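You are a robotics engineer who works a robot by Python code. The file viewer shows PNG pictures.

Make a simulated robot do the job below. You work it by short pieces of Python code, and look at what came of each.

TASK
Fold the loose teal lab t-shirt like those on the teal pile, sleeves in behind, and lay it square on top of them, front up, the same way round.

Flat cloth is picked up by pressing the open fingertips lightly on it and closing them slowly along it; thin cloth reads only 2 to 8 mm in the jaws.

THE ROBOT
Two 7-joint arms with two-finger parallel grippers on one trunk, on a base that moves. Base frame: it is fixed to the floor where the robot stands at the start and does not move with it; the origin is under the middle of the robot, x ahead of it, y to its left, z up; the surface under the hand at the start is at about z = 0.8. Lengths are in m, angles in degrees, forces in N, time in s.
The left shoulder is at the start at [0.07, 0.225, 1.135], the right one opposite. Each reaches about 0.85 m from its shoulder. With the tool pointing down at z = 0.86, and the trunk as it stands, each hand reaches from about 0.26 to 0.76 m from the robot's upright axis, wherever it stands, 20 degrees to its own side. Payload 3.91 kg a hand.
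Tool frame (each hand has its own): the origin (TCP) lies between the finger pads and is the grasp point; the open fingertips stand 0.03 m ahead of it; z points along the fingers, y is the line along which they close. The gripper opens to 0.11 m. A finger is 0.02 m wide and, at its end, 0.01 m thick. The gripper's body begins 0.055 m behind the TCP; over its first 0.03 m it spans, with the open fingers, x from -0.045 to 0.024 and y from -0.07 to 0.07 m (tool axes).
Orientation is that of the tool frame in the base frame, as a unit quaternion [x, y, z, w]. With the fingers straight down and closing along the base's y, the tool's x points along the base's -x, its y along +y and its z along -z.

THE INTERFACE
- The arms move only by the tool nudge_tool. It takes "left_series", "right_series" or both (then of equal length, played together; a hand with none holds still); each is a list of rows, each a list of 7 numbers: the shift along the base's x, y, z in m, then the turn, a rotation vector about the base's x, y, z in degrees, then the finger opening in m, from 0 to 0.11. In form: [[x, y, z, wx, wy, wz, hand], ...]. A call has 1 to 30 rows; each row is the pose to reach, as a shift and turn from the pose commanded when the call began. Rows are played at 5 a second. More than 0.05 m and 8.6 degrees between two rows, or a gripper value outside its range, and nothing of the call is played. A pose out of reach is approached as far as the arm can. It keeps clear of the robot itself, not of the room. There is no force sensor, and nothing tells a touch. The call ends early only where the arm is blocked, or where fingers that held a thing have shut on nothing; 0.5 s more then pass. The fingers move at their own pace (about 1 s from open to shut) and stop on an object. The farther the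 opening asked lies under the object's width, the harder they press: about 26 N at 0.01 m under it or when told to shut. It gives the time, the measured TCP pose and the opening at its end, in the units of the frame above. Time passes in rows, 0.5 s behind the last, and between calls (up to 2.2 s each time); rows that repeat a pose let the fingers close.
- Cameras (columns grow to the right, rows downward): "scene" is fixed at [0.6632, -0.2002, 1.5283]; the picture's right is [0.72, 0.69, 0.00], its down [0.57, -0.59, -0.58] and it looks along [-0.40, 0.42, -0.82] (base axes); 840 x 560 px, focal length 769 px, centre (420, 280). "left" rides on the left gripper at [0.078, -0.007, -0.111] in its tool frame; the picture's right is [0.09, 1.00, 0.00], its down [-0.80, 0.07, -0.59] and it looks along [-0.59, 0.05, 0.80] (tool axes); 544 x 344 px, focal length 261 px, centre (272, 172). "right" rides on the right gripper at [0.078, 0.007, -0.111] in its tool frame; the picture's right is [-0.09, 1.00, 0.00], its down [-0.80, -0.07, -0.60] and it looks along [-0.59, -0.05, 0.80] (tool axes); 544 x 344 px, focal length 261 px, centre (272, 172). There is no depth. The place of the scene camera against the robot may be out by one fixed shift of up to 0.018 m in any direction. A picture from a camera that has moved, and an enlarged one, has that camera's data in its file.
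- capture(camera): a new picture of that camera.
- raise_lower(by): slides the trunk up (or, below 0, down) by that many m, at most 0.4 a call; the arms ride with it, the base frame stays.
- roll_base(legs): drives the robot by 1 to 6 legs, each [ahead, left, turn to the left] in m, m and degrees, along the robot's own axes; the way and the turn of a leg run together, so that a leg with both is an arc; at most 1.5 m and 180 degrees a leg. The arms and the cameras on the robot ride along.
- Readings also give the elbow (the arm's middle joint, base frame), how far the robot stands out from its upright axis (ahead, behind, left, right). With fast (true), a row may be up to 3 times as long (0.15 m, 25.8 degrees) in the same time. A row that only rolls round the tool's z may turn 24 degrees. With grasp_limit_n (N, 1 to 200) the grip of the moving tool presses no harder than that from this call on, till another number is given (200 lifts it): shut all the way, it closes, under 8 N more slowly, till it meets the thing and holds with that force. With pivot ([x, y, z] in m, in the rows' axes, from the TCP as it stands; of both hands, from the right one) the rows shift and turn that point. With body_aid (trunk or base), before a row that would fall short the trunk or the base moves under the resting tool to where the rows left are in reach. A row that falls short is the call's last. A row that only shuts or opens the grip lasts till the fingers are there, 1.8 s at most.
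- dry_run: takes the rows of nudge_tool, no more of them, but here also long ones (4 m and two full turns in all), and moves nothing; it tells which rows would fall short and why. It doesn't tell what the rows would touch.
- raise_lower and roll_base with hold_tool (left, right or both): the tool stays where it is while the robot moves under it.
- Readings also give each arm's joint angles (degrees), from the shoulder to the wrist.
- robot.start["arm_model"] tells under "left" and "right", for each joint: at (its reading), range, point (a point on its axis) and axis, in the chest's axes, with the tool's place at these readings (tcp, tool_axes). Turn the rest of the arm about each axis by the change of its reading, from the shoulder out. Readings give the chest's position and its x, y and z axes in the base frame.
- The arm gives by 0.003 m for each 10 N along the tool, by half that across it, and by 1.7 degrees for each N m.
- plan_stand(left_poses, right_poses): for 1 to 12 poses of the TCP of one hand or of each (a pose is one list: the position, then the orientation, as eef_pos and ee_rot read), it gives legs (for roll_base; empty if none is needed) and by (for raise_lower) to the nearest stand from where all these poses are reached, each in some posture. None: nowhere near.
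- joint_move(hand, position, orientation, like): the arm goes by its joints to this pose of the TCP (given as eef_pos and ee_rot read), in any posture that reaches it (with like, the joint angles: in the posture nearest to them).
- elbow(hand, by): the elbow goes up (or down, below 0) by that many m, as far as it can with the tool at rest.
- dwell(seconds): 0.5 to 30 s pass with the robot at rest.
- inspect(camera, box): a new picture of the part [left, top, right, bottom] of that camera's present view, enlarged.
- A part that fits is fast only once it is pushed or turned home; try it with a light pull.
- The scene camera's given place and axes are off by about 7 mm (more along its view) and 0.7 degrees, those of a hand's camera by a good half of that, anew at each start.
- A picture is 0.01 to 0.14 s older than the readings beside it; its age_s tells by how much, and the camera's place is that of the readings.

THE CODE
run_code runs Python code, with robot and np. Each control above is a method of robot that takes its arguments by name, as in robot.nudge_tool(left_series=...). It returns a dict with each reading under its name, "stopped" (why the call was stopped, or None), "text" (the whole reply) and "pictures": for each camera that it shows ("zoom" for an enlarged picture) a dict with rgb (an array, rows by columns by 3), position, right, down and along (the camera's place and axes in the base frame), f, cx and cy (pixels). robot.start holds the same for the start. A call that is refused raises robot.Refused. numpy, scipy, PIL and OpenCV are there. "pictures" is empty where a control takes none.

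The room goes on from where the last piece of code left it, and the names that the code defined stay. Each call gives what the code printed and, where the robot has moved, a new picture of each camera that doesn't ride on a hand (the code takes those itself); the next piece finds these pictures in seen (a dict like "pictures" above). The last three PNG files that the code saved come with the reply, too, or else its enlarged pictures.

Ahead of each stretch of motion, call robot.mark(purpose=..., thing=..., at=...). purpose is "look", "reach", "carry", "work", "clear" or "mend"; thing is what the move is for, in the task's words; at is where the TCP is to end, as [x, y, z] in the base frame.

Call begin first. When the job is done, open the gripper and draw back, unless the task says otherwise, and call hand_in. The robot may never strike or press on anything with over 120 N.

Request:
begin()

```text
The code runs in /workdir/runs/start0.
time_s: 0.0
left_eef_pos: [0.5018, 0.2447, 1.123]
left_ee_rot: [0.001, 1.0, 0.0, 0.001]
left_grip_width: 0.11
left_joint angles: [152.1, 25.9, -141.3, 87.8, -80.7, 52.8, 130.5]
left_elbow: [0.213, 0.345, 1.371]
right_eef_pos: [0.2931, -0.0921, 1.0657]
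right_ee_rot: [-0.001, 1.0, -0.001, -0.002]
right_grip_width: 0.11
right_joint angles: [161.8, 32.8, -115.5, 135.1, -56.7, 52.9, -165.4]
right_elbow: [0.16, -0.372, 1.381]
trunk travel left (down, up): [-0.63, 0.31]
robot x, y, heading: [-0.0032, 0.0018, 0.1]
stands out: [0.55, 0.26, 0.42, 0.45]
chest position: [0.0037, 0.0003, 1.1345]
chest axes: [[1.0, 0.0, -0.0032], [0.0, 1.0, -0.0003], [0.0032, 0.0003, 1.0]]
at 0 s; pictures: scene
```

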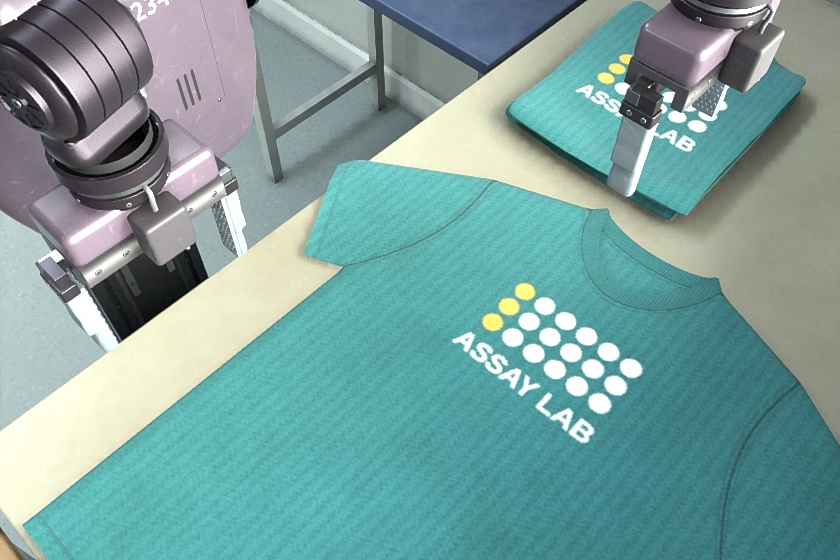

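```python
from PIL import Image
import json
print(robot.start.keys())
print(robot.start['arm_model'])
def save(p,name,scale=1):
    im=Image.fromarray(p['rgb'])
    if scale!=1: im=im.resize((int(im.width*scale),int(im.height*scale)),Image.LANCZOS)
    im.save(name)
L=robot.capture(camera='left'); R=robot.capture(camera='right'); S=robot.capture(camera='scene')
print(L['text'])
pl=L['pictures']['left']; pr=R['pictures']['right']; ps=S['pictures']['scene']
for p in (pl,pr,ps): print({k:v for k,v in p.items() if k!='rgb'})
save(pl,'l0.png',2); save(pr,'r0.png',2); save(ps,'s0.png',2)
```

```text
dict_keys(['stopped', 'text', 'time_s', 'left_eef_pos', 'left_ee_rot', 'left_grip_width', 'left_joint angles', 'left_elbow', 'right_eef_pos', 'right_ee_rot', 'right_grip_width', 'right_joint angles', 'right_elbow', 'trunk travel left (down, up)', 'robot x, y, heading', 'stands out', 'chest position', 'chest axes', 'pictures', 'arm_model'])
{'left': {'at': [152.07, 25.92, -141.34, 87.76, -80.74, 52.85, 130.48], 'range': [[-66.0, 170.0], [-23.0, 147.0], [-147.0, 147.0], [2.0, 144.0], [-84.0, 84.0], [-115.0, 115.0], [-172.0, 172.0]], 'point': [[0.0663, 0.1547, 0.0005], [0.0663, 0.2247, 0.0005], [0.104, 0.264, 0.0721], [0.2083, 0.3445, 0.2369], [0.4537, 0.1985, 0.227], [0.493, 0.244, 0.182], [0.4934, 0.244, 0.127]], 'axis': [[0.0, -1.0, -0.0003], [-0.885, -0.0001, 0.4656], [-0.4188, -0.4368, -0.7961], [0.3939, 0.7025, -0.5927], [-0.3864, -0.4585, -0.8003], [-0.7597, 0.6503, -0.0057], [-0.0079, -0.0004, 1.0]], 'slides': [False, False, False, False, False, False, False], 'tcp': [0.4945, 0.244, -0.008], 'tool_axes': [[-1.0, 0.0014, -0.0079], [0.0014, 1.0, 0.0004], [0.0079, 0.0004, -1.0]]}, 'right': {'at': [161.81, 32.83, -115.53, 135.1, -56.69, 52.88, -165.36], 'range': [[-66.0, 170.0],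 [-23.0, 147.0], [-147.0, 147.0], [2.0, 144.0], [-84.0, 84.0], [-115.0, 115.0], [-172.0, 172.0]], 'point': [[0.0663, -0.1553, 0.0004], [0.0663, -0.2253, 0.0003], [0.0897, -0.2741, 0.0723], [0.1554, -0.3729, 0.2467], [0.2275, -0.1078, 0.1682], [0.2855, -0.0926, 0.1232], [0.2857, -0.0926, 0.0682]], 'axis': [[0.0, -1.0, -0.0003], [0.9511, 0.0001, -0.309], [0.2597, -0.5424, 0.799], [-0.786, 0.3619, 0.5011], [0.5807, 0.1542, 0.7994], [-0.2545, 0.9671, -0.0017], [0.0037, -0.0008, -1.0]], 'slides': [False, False, False, False, False, False, False], 'tcp': [0.2862, -0.0927, -0.0668], 'tool_axes': [[-1.0, -0.0017, -0.0037], [-0.0017, 1.0, -0.0008], [0.0037, -0.0008, -1.0]]}}
taken
{'position': array([0.4234, 0.237 , 1.2335]), 'right': array([-8.530e-02,  9.963e-01, -6.000e-04]), 'down': array([0.801 , 0.0689, 0.5946]), 'along': array([ 0.5925,  0.0502, -0.804 ]), 'f': 261.3, 'cx': 272.0, 'cy': 172.0, 'age_s': 0.043}
{'position': array([ 0.2154, -0.0851,  1.1772]), 'right': array([ 0.0876,  0.9962, -0.0023]), 'down': array([ 0.8034, -0.0693,  0.5915]), 'along': array([ 0.589 , -0.0537, -0.8064]), 'f': 261.3, 'cx': 272.0, 'cy': 172.0, 'age_s': 0.024}
{'position': array([ 0.6632, -0.2002,  1.5283]), 'right': array([0.7191, 0.6949, 0.    ]), 'down': array([ 0.5672, -0.5869, -0.5778]), 'along': array([-0.4016,  0.4155, -0.8162]), 'f': 769.3, 'cx': 420.0, 'cy': 280.0, 'age_s': 0.03}
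at 0 s; pictures: l0.png, r0.png, s0.png
```

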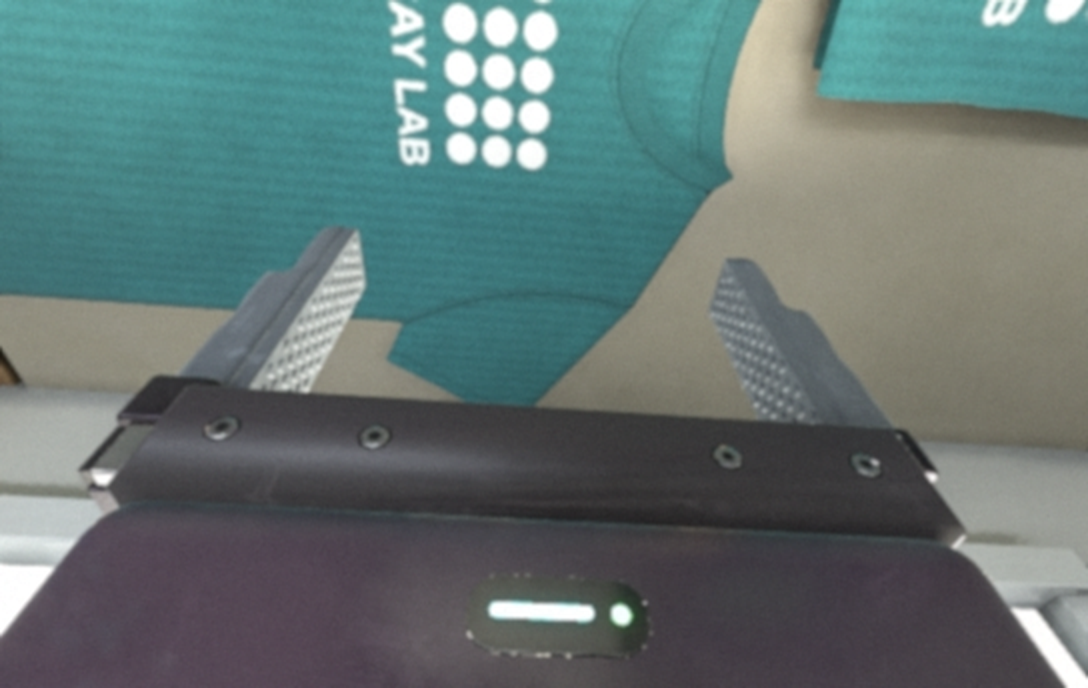

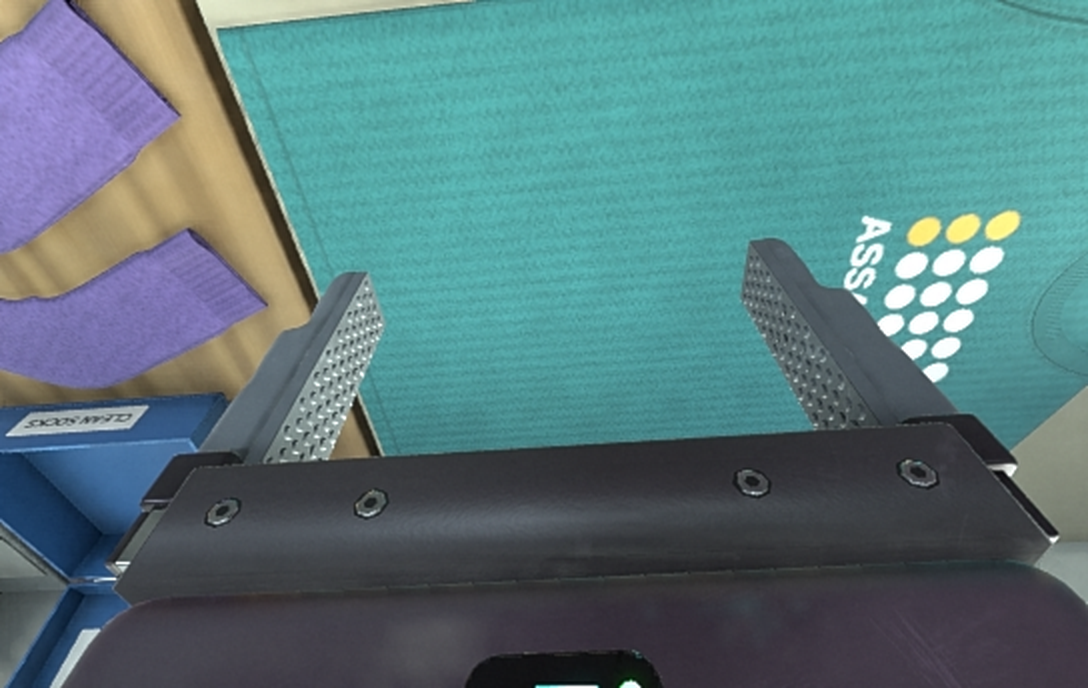

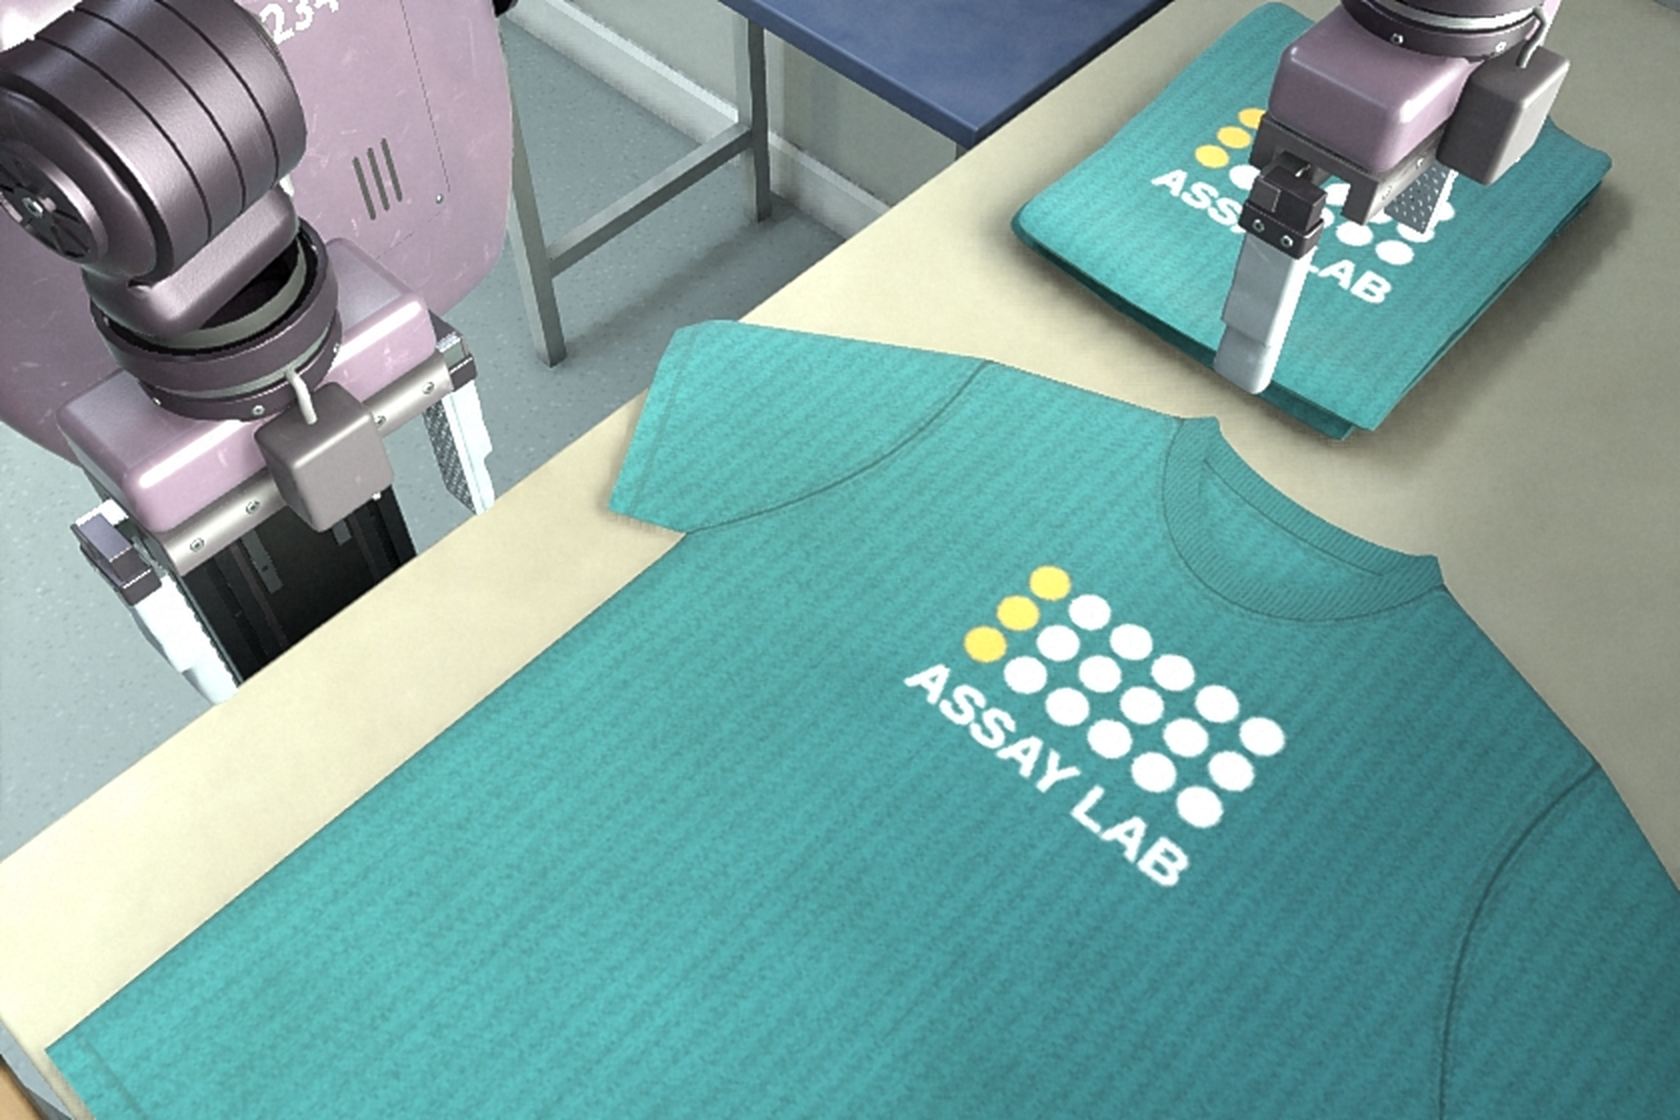

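```python
import cv2
from PIL import ImageDraw
def proj(p,P):
    P=np.asarray(P,float); d=P-p['position']
    z=d@p['along']
    return np.stack([p['cx']+p['f']*(d@p['right'])/z, p['cy']+p['f']*(d@p['down'])/z],-1), z
def ray(p,u,v):
    d=p['along']+p['right']*(u-p['cx'])/p['f']+p['down']*(v-p['cy'])/p['f']
    return d
def bp(p,u,v,z=0.8):
    d=ray(p,u,v); t=(z-p['position'][2])/d[2]
    return p['position']+t*d
def topdown(p,z=0.8,xr=(0.1,1.1),yr=(-0.7,0.9),res=0.001,grid=True):
    # image up = +x, image left = +y
    xs=np.arange(xr[1],xr[0],-res); ys=np.arange(yr[1],yr[0],-res)
    X,Y=np.meshgrid(xs,ys,indexing='ij')
    P=np.stack([X,Y,np.full_like(X,z)],-1)
    uv,zz=proj(p,P)
    uv[zz<=0.01]=-100
    im=cv2.remap(p['rgb'],(uv[...,0]-0.5).astype(np.float32),(uv[...,1]-0.5).astype(np.float32),cv2.INTER_CUBIC)
    im=Image.fromarray(im)
    if grid:
        d=ImageDraw.Draw(im,'RGBA')
        for x in np.arange(np.ceil(xr[0]*10)/10,xr[1]+1e-6,0.1):
            r=(xr[1]-x)/res; d.line([(0,r),(im.width,r)],fill=(255,0,0,90)); d.text((2,r+1),'x%.1f'%x,fill=(255,0,0,255))
        for y in np.arange(np.ceil(yr[0]*10)/10,yr[1]+1e-6,0.1):
            c=(yr[1]-y)/res; d.line([(c,0),(c,im.height)],fill=(255,0,0,90)); d.text((c+2,2),'y%.1f'%y,fill=(255,0,0,255))
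    return im
topdown(ps).save('ts.png'); topdown(pl).save('tl.png'); topdown(pr).save('tr.png')
```

```text
at 0 s; pictures: ts.png, tl.png, tr.png
```

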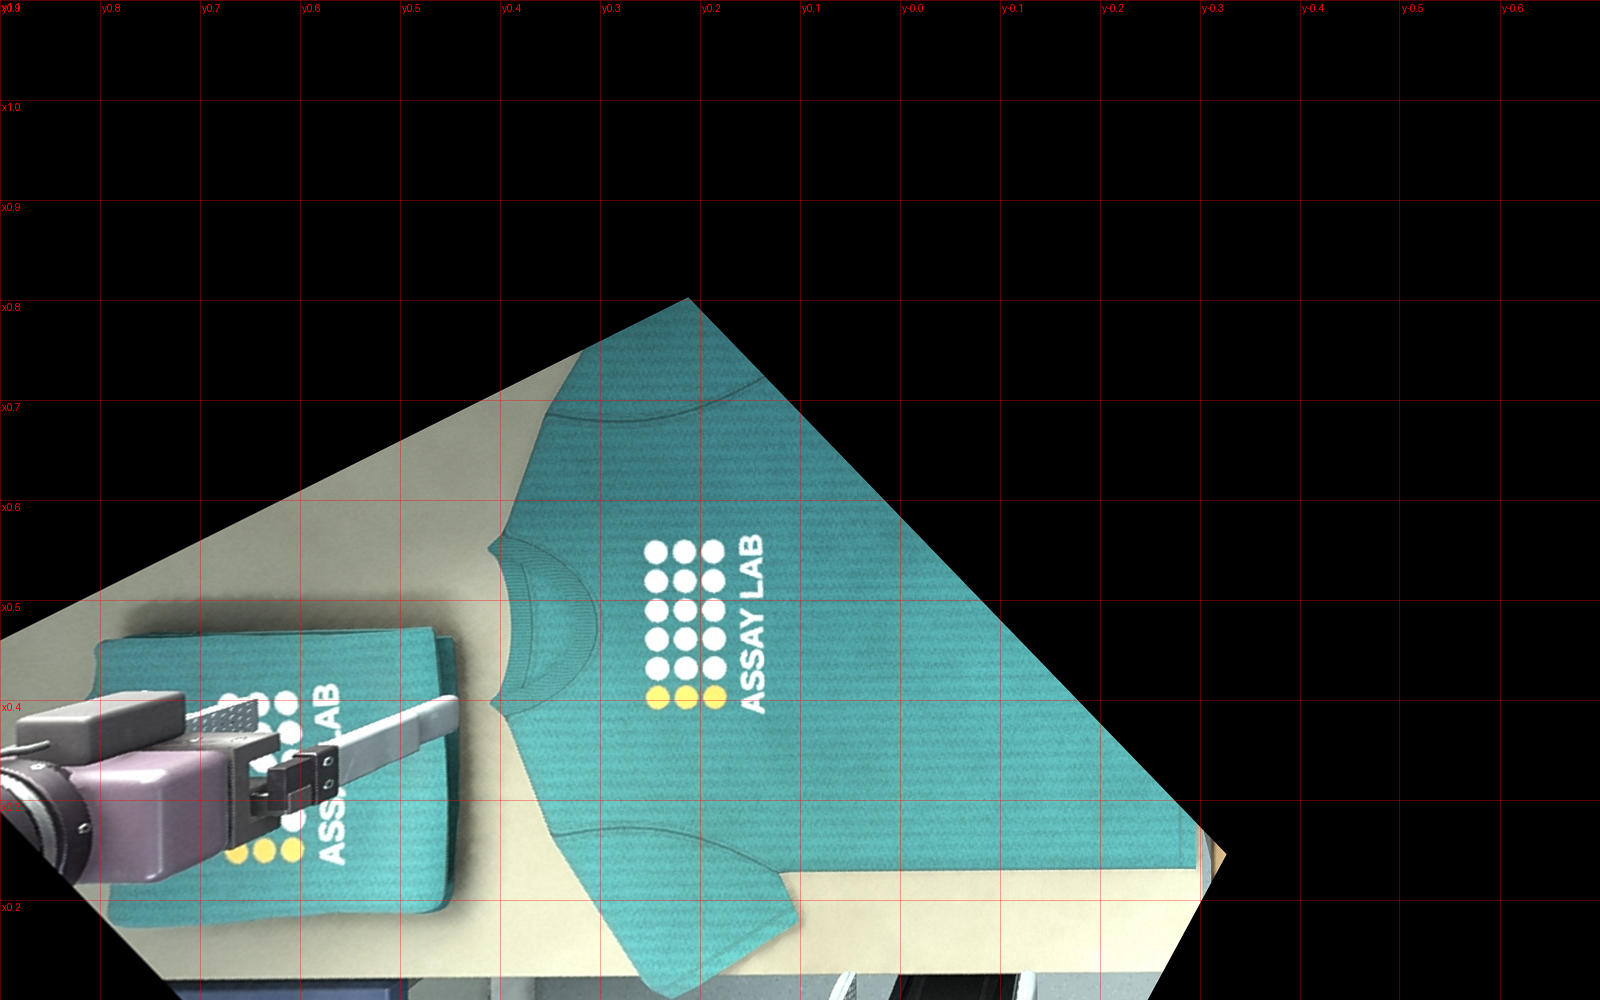

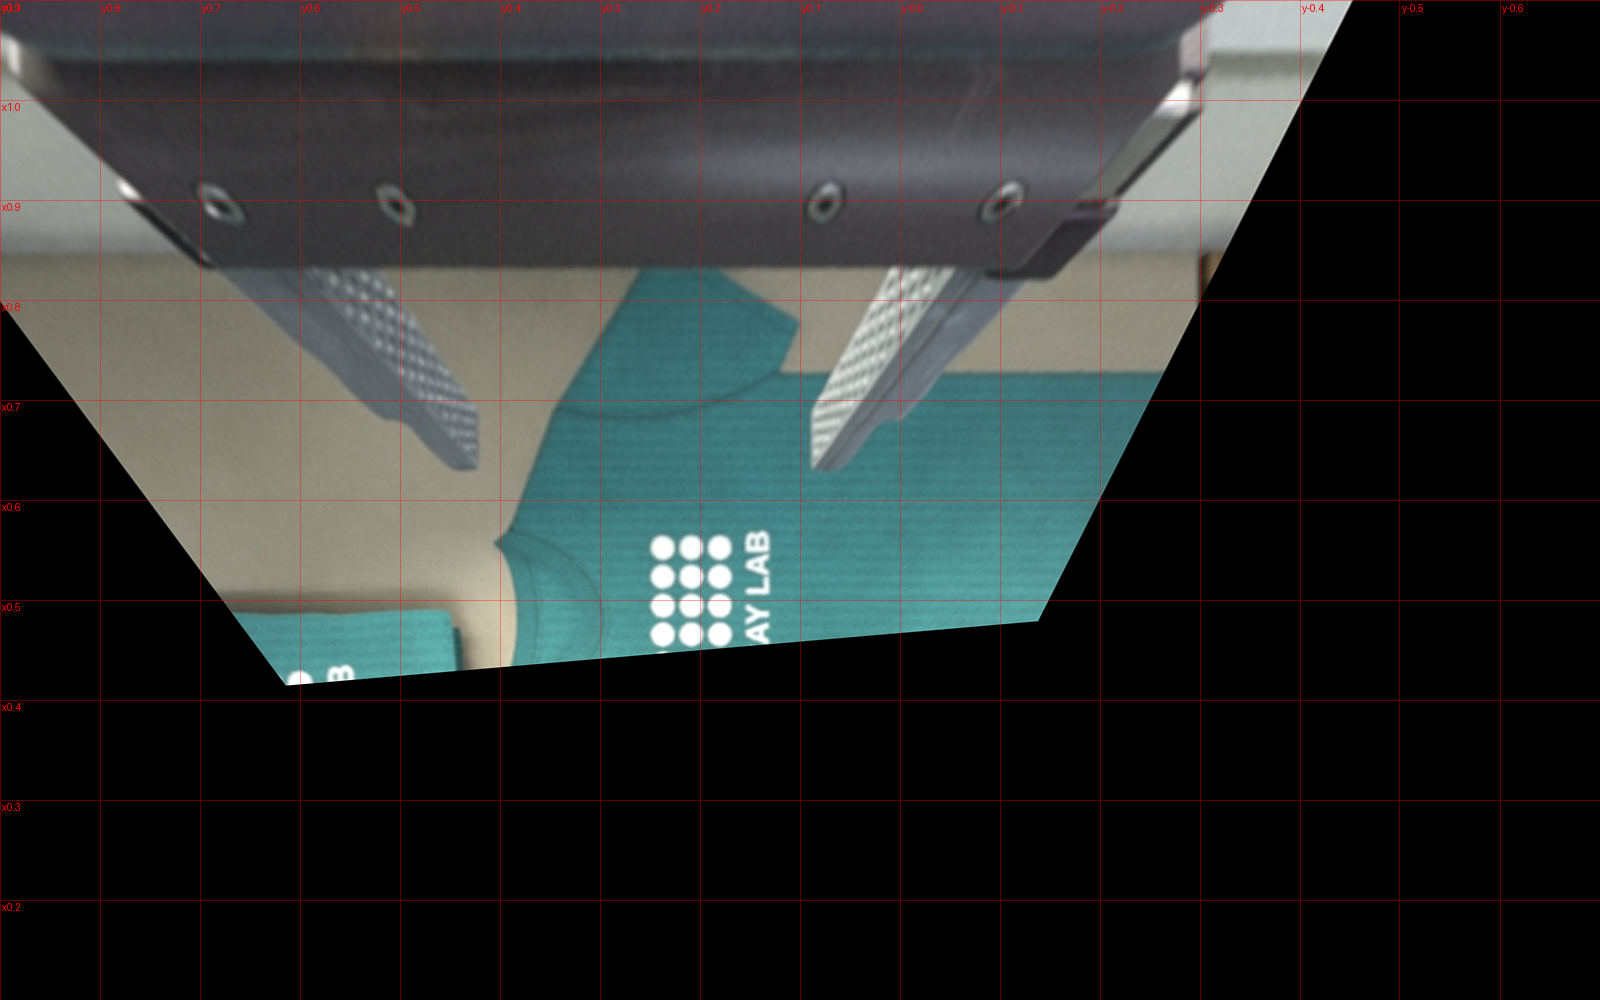

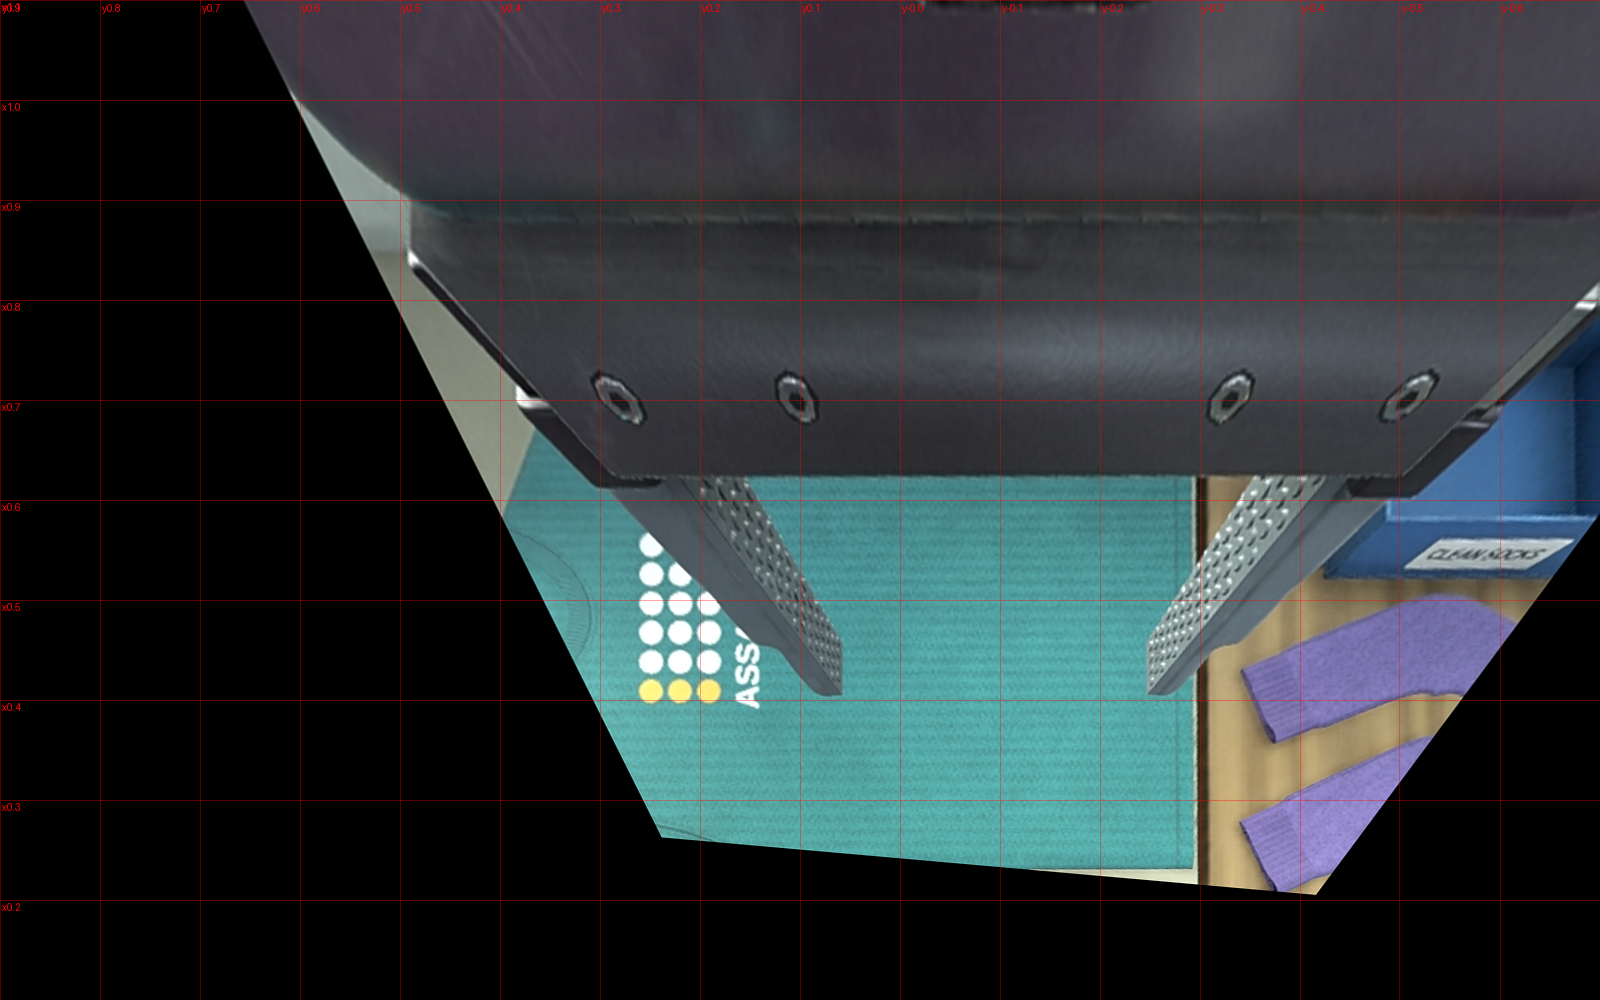

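```python
z1=robot.inspect(camera='scene',box=[490,0,820,230])['pictures']['zoom']
z2=robot.inspect(camera='scene',box=[280,140,520,300])['pictures']['zoom']
z3=robot.inspect(camera='scene',box=[200,0,530,220])['pictures']['zoom']
print(z1['rgb'].shape,{k:v for k,v in z1.items() if k!='rgb'})
save(z1,'z1.png',1.5);save(z2,'z2.png',1.5);save(z3,'z3.png',1.5)
for n,(u,v) in dict(leg1=(277,182),leg2=(381,110)).items(): print(n,bp(ps,u,v,0))
for z in (0.7,0.75,0.8,0.85): print(z,bp(ps,485,66,z),bp(ps,365,0,z))
```

```text
(560, 840, 3) {'position': array([ 0.6632, -0.2002,  1.5283]), 'right': array([0.7191, 0.6949, 0.    ]), 'down': array([ 0.5672, -0.5869, -0.5778]), 'along': array([-0.4016,  0.4155, -0.8162]), 'f': 1873.1, 'cx': -152.2, 'cy': 681.7, 'age_s': 0.03}
leg1 [-0.5871157   0.54295085  0.        ]
leg2 [-0.58736567  0.93176723  0.        ]
0.7 [0.03310468 0.60535914 0.7       ] [-0.23831076  0.5919164   0.7       ]
0.75 [0.07114013 0.55673188 0.75      ] [-0.18389142  0.54410061  0.75      ]
0.8 [0.10917559 0.50810462 0.8       ] [-0.12947208  0.49628481  0.8       ]
0.85 [0.14721104 0.45947737 0.85      ] [-0.07505274  0.44846902  0.85      ]
at 0 s; pictures: z1.png, z2.png, z3.png
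```

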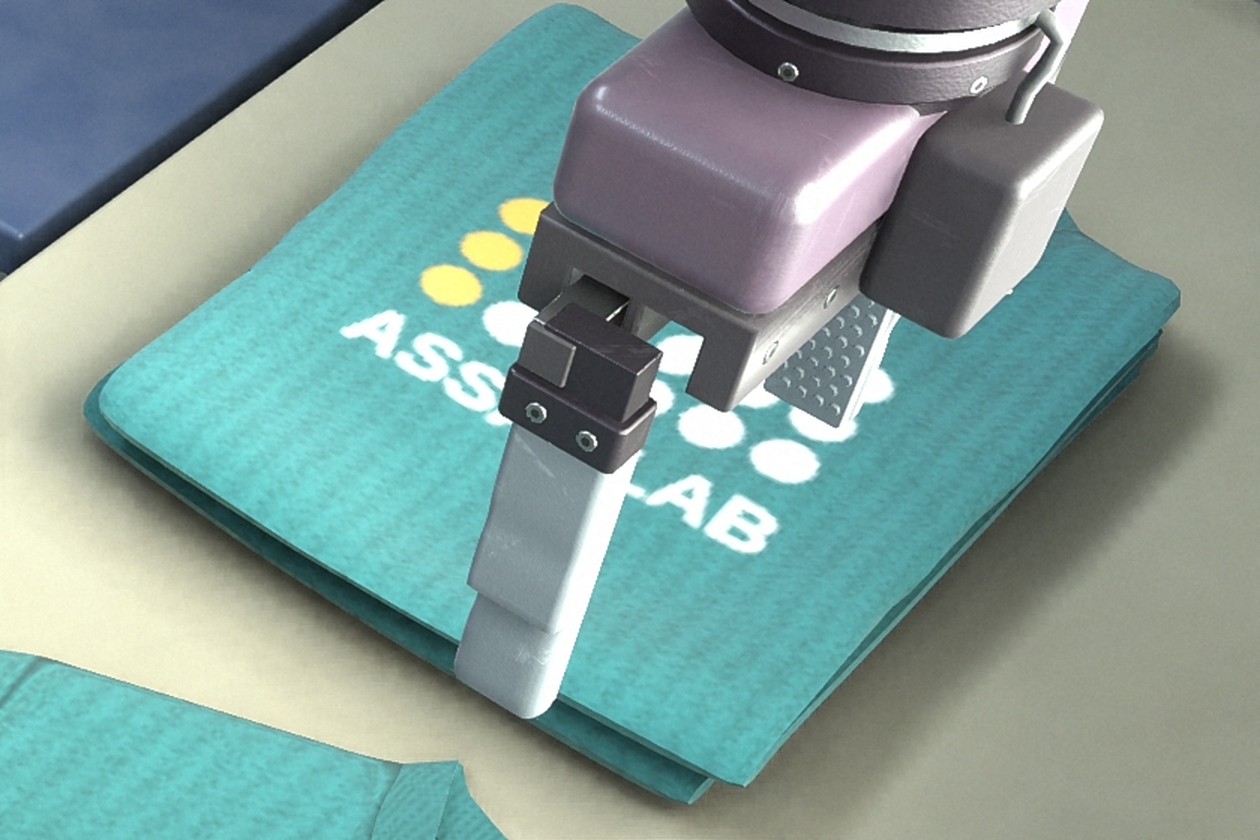

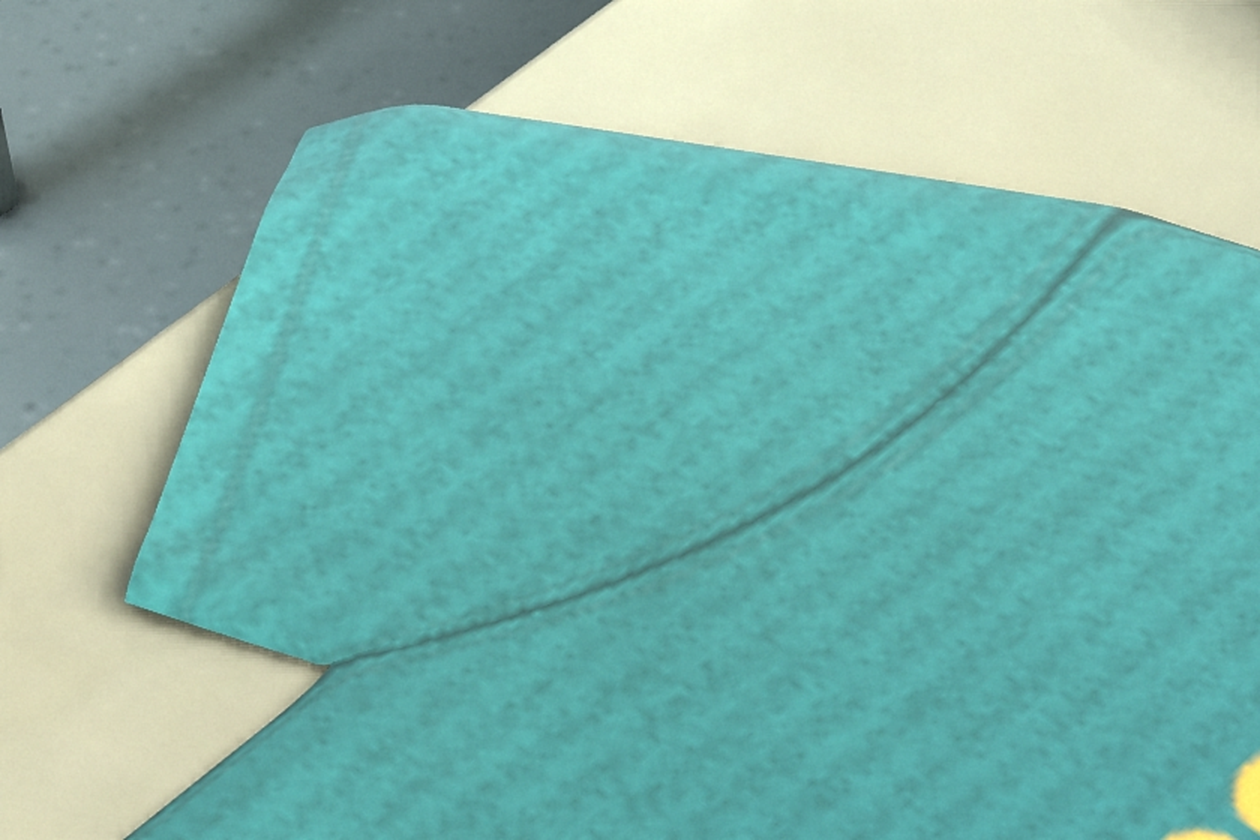

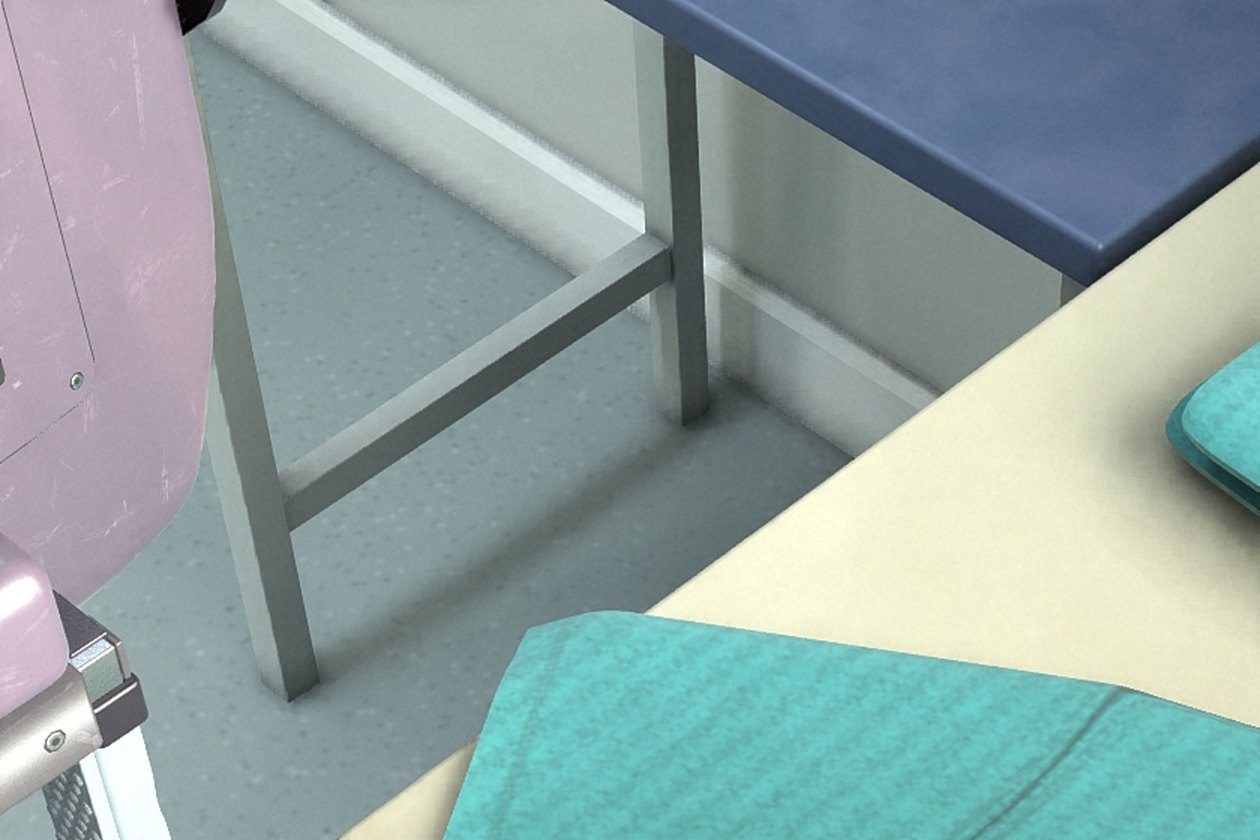

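```python
from scipy import ndimage as ndi
from scipy.spatial.transform import Rotation as Rot
from scipy.optimize import least_squares
def dots(p,amin=20,amax=3000,thr=None):
    rgb=p['rgb'].astype(float); r=rgb[...,0]
    m=r>(thr or 170)
    lab,n=ndi.label(m); out=[]
    for i,sl in enumerate(ndi.find_objects(lab),1):
        mm=lab[sl]==i; a=mm.sum()
        if a<amin or a>amax: continue
        yy,xx=np.nonzero(mm); C=np.cov(np.stack([xx,yy])); 
        ea=4*np.pi*np.sqrt(max(np.linalg.det(C),1e-9))
        if abs(a/ea-1)>0.03: continue
        out.append((xx.mean()+sl[1].start+0.5,yy.mean()+sl[0].start+0.5,a))
    return out
for n,p in (('s',ps),('l',pl),('r',pr),('z1',z1)):
    print(n)
    for u,v,a in dots(p,amin=60): print('  %.1f %.1f %d'%(u,v,a),np.round(bp(p,u,v),4))
zl=robot.inspect(camera='left',box=[130,90,420,200])['pictures']['zoom']
zr=robot.inspect(camera='right',box=[130,90,420,200])['pictures']['zoom']
for p in (zl,zr): print(p['rgb'].shape,p['f'],p['cx'],p['cy'])
save(zl,'zl.png',2);save(zr,'zr.png',2)
```

```text
s
  617.2 68.7 144 [0.25   0.6359 0.8   ]
  606.1 78.3 150 [0.2508 0.6079 0.8   ]
  677.2 117.0 167 [0.3679 0.6103 0.8   ]
  697.4 126.1 174 [0.3973 0.6143 0.8   ]
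  525.0 291.5 281 [0.4028 0.2426 0.8   ]
  545.0 306.1 288 [0.4318 0.2429 0.8   ]
  509.2 306.6 292 [0.4031 0.2142 0.8   ]
  565.7 321.0 303 [0.461  0.2433 0.8   ]
  492.8 322.2 301 [0.4034 0.1855 0.8   ]
  529.3 321.6 299 [0.4322 0.2144 0.8   ]
  586.6 336.3 301 [0.4898 0.2435 0.8   ]
  512.9 337.5 311 [0.4323 0.1859 0.8   ]
  550.1 337.0 305 [0.4614 0.2148 0.8   ]
  571.1 352.8 320 [0.4903 0.215  0.8   ]
  608.6 352.1 310 [0.5191 0.244  0.8   ]
  533.8 353.4 324 [0.4617 0.1862 0.8   ]
  593.1 368.8 327 [0.5193 0.2156 0.8   ]
  631.0 368.3 329 [0.5483 0.2444 0.8   ]
  554.9 369.4 327 [0.4904 0.1866 0.8   ]
  576.9 386.2 343 [0.5196 0.187  0.8   ]
  615.6 385.5 339 [0.5486 0.216  0.8   ]
  599.8 403.4 356 [0.5489 0.1875 0.8   ]
l
  230.2 11.6 255 [0.4658 0.1808 0.8   ]
  250.2 13.6 257 [0.4658 0.2092 0.8   ]
  270.1 15.5 259 [0.4658 0.2376 0.8   ]
  230.2 34.1 229 [0.4945 0.1806 0.8   ]
  249.4 35.9 224 [0.4945 0.209  0.8   ]
  268.5 37.7 221 [0.4944 0.2375 0.8   ]
  230.5 55.0 198 [0.5236 0.1808 0.8   ]
  248.8 56.6 195 [0.5235 0.209  0.8   ]
  267.2 58.3 192 [0.5235 0.2377 0.8   ]
  230.7 74.2 174 [0.5526 0.1808 0.8   ]
  248.2 75.7 169 [0.5526 0.2091 0.8   ]
  265.8 77.2 169 [0.5527 0.2377 0.8   ]
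  310.5 307.5 73 [1.2937 0.4405 0.8   ]
r
  63.3 105.1 525 [ 0.3391 -0.4133  0.8   ]
  501.3 112.8 180 [0.4091 0.2496 0.8   ]
  481.6 114.4 180 [0.4092 0.2206 0.8   ]
  462.1 116.0 171 [0.4092 0.1917 0.8   ]
  32.3 127.4 277 [ 0.3702 -0.4833  0.8   ]
  493.3 130.0 158 [0.4384 0.2494 0.8   ]
  474.4 131.4 158 [0.4383 0.2203 0.8   ]
  455.9 132.7 152 [0.4381 0.1915 0.8   ]
  486.1 145.8 142 [0.4677 0.2495 0.8   ]
  468.0 147.1 137 [0.4676 0.2204 0.8   ]
  450.0 148.4 134 [0.4676 0.1913 0.8   ]
  479.2 160.3 121 [0.4967 0.249  0.8   ]
  461.8 161.5 120 [0.4967 0.22   0.8   ]
  445.7 162.1 101 [0.4957 0.1926 0.8   ]
  126.0 171.8 115 [ 0.4681 -0.3708  0.8   ]
  472.9 174.0 108 [0.5263 0.2489 0.8   ]
z1
  327.7 167.2 859 [0.2498 0.6358 0.8   ]
  300.8 190.4 905 [0.2507 0.6079 0.8   ]
  523.1 307.3 1030 [0.3974 0.614  0.8   ]
(344, 544, 3) 490.2 266.4 222.6
(344, 544, 3) 490.2 266.4 222.6
at 0 s; pictures: zl.png, zr.png
```

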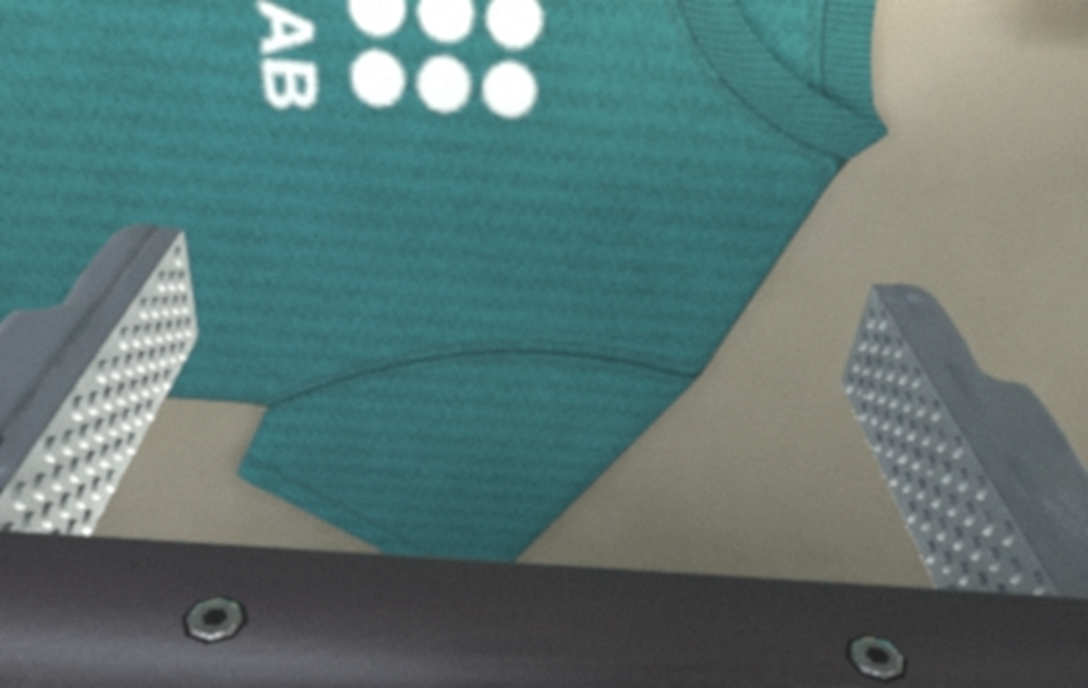

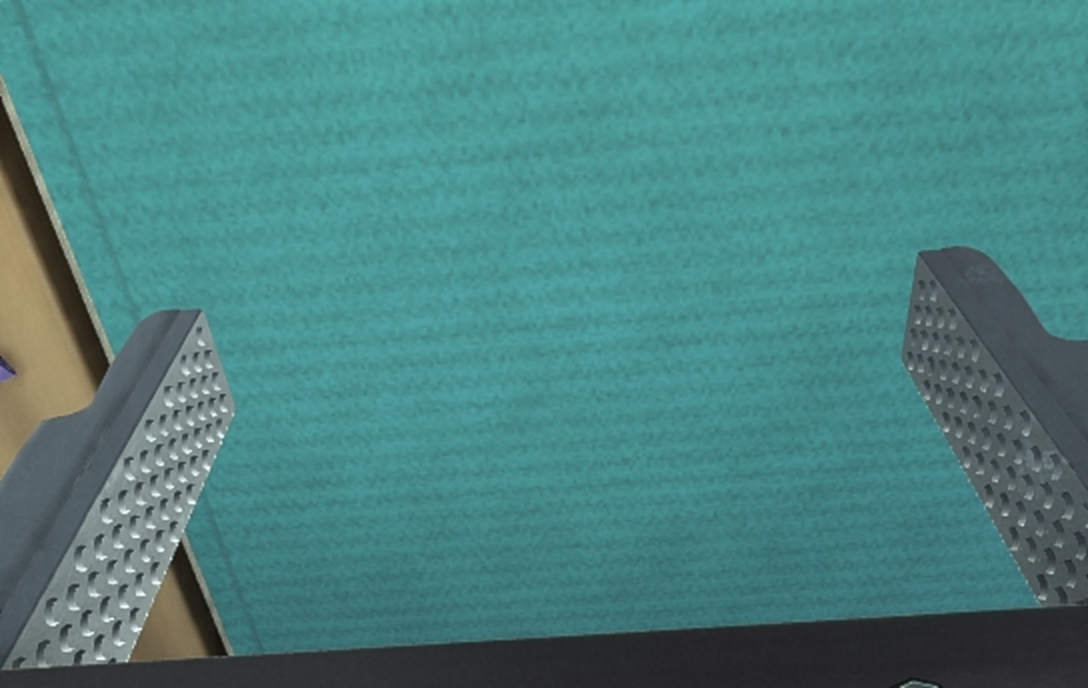

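```python
st=robot.start
def Tof(r,h): return np.array(r[h+'_eef_pos']), Rot.from_quat(r[h+'_ee_rot']).as_matrix()
def corr(p,c):
    # c: shift (camera axes) and rotation vector (camera axes)
    M=np.stack([p['right'],p['down'],p['along']],1)
    M2=M@Rot.from_rotvec(c[3:]).as_matrix()
    q=dict(p); q['position']=p['position']+M@c[:3]; q['right'],q['down'],q['along']=M2.T
    return q
tipobs={'left':(zl,np.array([[183,231],[198,335],[875,285],[843,386]])/2),'right':(zr,np.array([[201,310],[234,411],[919,252],[903,357]])/2)}
tipP=np.array([[.01,-.055,.03],[-.01,-.055,.03],[.01,.055,.03],[-.01,.055,.03]])
for h in tipobs:
    p,o=tipobs[h]; t,Rm=Tof(st,h); print(h,np.round(proj(p,t+tipP@Rm.T)[0]-o,1).tolist())
def dotset(p,x0,y0):
    out=[]
    for u,v,a in dots(p,amin=105):
        P=bp(p,u,v); i=round((P[0]-x0)/0.029); j=round((P[1]-y0)/0.0285)
        if 0<=i<6 and 0<=j<3: out.append((i,j,u,v))
    return np.array(out)
D={'scene':(ps,dotset(ps,0.403,0.186)),'left':(pl,dotset(pl,0.408,0.181)),'right':(pr,dotset(pr,0.409,0.191))}
def unpack(x): return {'scene':x[0:6],'left':x[6:12],'right':x[12:18]},x[18:]
def res(x):
    C,g=unpack(x); x0,y0,z,th,sx,sy,w,tz=g; r=[]
    for n,(p,d) in D.items():
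        a=d[:,0]*sx;b=d[:,1]*sy
        P=np.stack([x0+a*np.cos(th)-b*np.sin(th),y0+a*np.sin(th)+b*np.cos(th),z+0*a],1)
        r+=list(((proj(corr(p,C[n]),P)[0]-d[:,2:])/0.2).ravel())
    for h,(p,o) in tipobs.items():
        t,Rm=Tof(st,h); PP=tipP.copy(); PP[:,0]*=w; PP[:,2]+=tz
        r+=list(((proj(corr(p,C[h]),t+PP@Rm.T)[0]-o)/0.8).ravel())
    r+=list(C['scene'][:3]/0.009)+list(C['scene'][3:]/np.radians(0.45))
    for h in('left','right'): r+=list(C[h][:3]/0.0025)+list(C[h][3:]/np.radians(0.3))
    r+=[(w-1)/0.1,tz/0.001]
    return np.array(r)
s=least_squares(res,np.r_[np.zeros(18),0.408,0.186,0.8,0,0.029,0.0285,1,0],x_scale=0.01)
C,g=unpack(s.x); cov=np.linalg.inv(s.jac.T@s.jac)
print(s.cost,np.round(g,4),np.round(np.sqrt(np.diag(cov))[18:],4))
for n in C: print(n,np.round(C[n][:3]*1000,1),np.round(np.degrees(C[n][3:]),2))
```

```text
left [[3.4, 3.1], [3.1, 6.9], [6.3, 4.1], [4.8, 5.6]]
right [[-7.5, -10.1], [-6.6, -8.7], [-18.3, -9.8], [-17.6, -6.5]]
16.591165488635475 [ 4.078e-01  1.826e-01  8.020e-01  4.000e-04  2.900e-02  2.840e-02
  9.460e-01 -6.000e-04] [0.001  0.0009 0.0019 0.0022 0.0001 0.0001 0.0103 0.0009]
scene [-2.9  5.3 -0.1] [0.19 0.32 0.52]
left [ 1.2  2.5 -1.4] [0.14 0.08 0.04]
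right [-3.7 -4.2  4.1] [-0.43 -0.07  0.09]
at 0 s; pictures: none, as the robot has not moved
```

```python
def cap(n): return corr(robot.capture(camera=n)['pictures'][n],C[n])
def zoom(n,box): return corr(robot.inspect(camera=n,box=box)['pictures']['zoom'],C[n])
cs,cl,cr=corr(ps,C['scene']),corr(pl,C['left']),corr(pr,C['right'])
ZT=0.802
for n,(u,v) in dict(hem_near=(46/2,1050/2),pit_near=(685/2,533/2),slv_low=(608/2,508/2),sh_near=(988/2,360/2),neck_near=(1183/2,418/2),collar_near=(1215/2,417/2),collar_far=(1434/2,556/2),neck_far=(1444/2,585/2),sh_far=(1600/2,765/2)).items(): print(n,np.round(bp(cs,u,v,ZT),4))
for n,(u,v) in dict(pit_far=(401/2,323/2),side=(0,294/2),sh_far=(633/2,306/2),collar_far=(732/2,177/2),slv_low=(388/2,359/2)).items(): print('L',n,np.round(bp(cl,u,v,ZT),4))
for n,(u,v) in dict(hem_near=(217/2,30/2),hem_mid=(383/2,452/2)).items(): print('R',n,np.round(bp(cr,u,v,ZT),4))
def tri(obs):
    A=np.zeros((3,3));b=np.zeros(3)
    for p,u,v in obs:
        d=ray(p,u,v);d/=np.linalg.norm(d);M=np.eye(3)-np.outer(d,d);A+=M;b+=M@p['position']
    P=np.linalg.solve(A,b)
    return P,[np.round(proj(p,P)[0]-[u,v],1) for p,u,v in obs]
cz1=corr(z1,C['scene'])
print('pile corner',tri([(cz1,745/1.5,784/1.5),(cl,818/2,96/2)]))
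print('lower corner',tri([(cz1,693/1.5,802/1.5),(cl,814/2,68/2)]))
print('dot',tri([(cz1,523.1,307.3),(cl,1062/2,6/2)]))
a=topdown(cs,z=0.83,xr=(0.1,0.6),yr=(0.35,0.9),res=0.0006); a.save('a.png')
b=topdown(cl,z=0.83,xr=(0.1,0.6),yr=(0.35,0.9),res=0.0006); b.save('b.png')
```

```text
hem_near [ 0.2325 -0.2936  0.802 ]
pit_near [0.2302 0.1206 0.802 ]
slv_low [0.1837 0.102  0.802 ]
sh_near [0.2704 0.347  0.802 ]
neck_near [0.3894 0.3926 0.802 ]
collar_near [0.4032 0.4069 0.802 ]
collar_far [0.557  0.4068 0.802 ]
neck_far [0.5719 0.3928 0.802 ]
sh_far [0.6917 0.3476 0.802 ]
L pit_far [0.7288 0.1211 0.802 ]
L side [ 0.7275 -0.2608  0.802 ]
L sh_far [0.6893 0.3489 0.802 ]
L collar_far [0.5568 0.4077 0.802 ]
L slv_low [0.7762 0.104  0.802 ]
R hem_near [ 0.2329 -0.2914  0.802 ]
R hem_mid [ 0.6132 -0.2941  0.802 ]
pile corner (array([0.48626294, 0.44169911, 0.82764658]), [array([ 0.3, -0.2]), array([-0.1, -0.1])])
lower corner (array([0.47192732, 0.44273934, 0.80569525]), [array([-1.1,  0.1]), array([0.1, 0.3])])
dot (array([0.41938736, 0.57012639, 0.83844307]), [array([ 1.9, -1. ]), array([-0.6, -0.6])])
at 0 s; pictures: a.png, b.png
```

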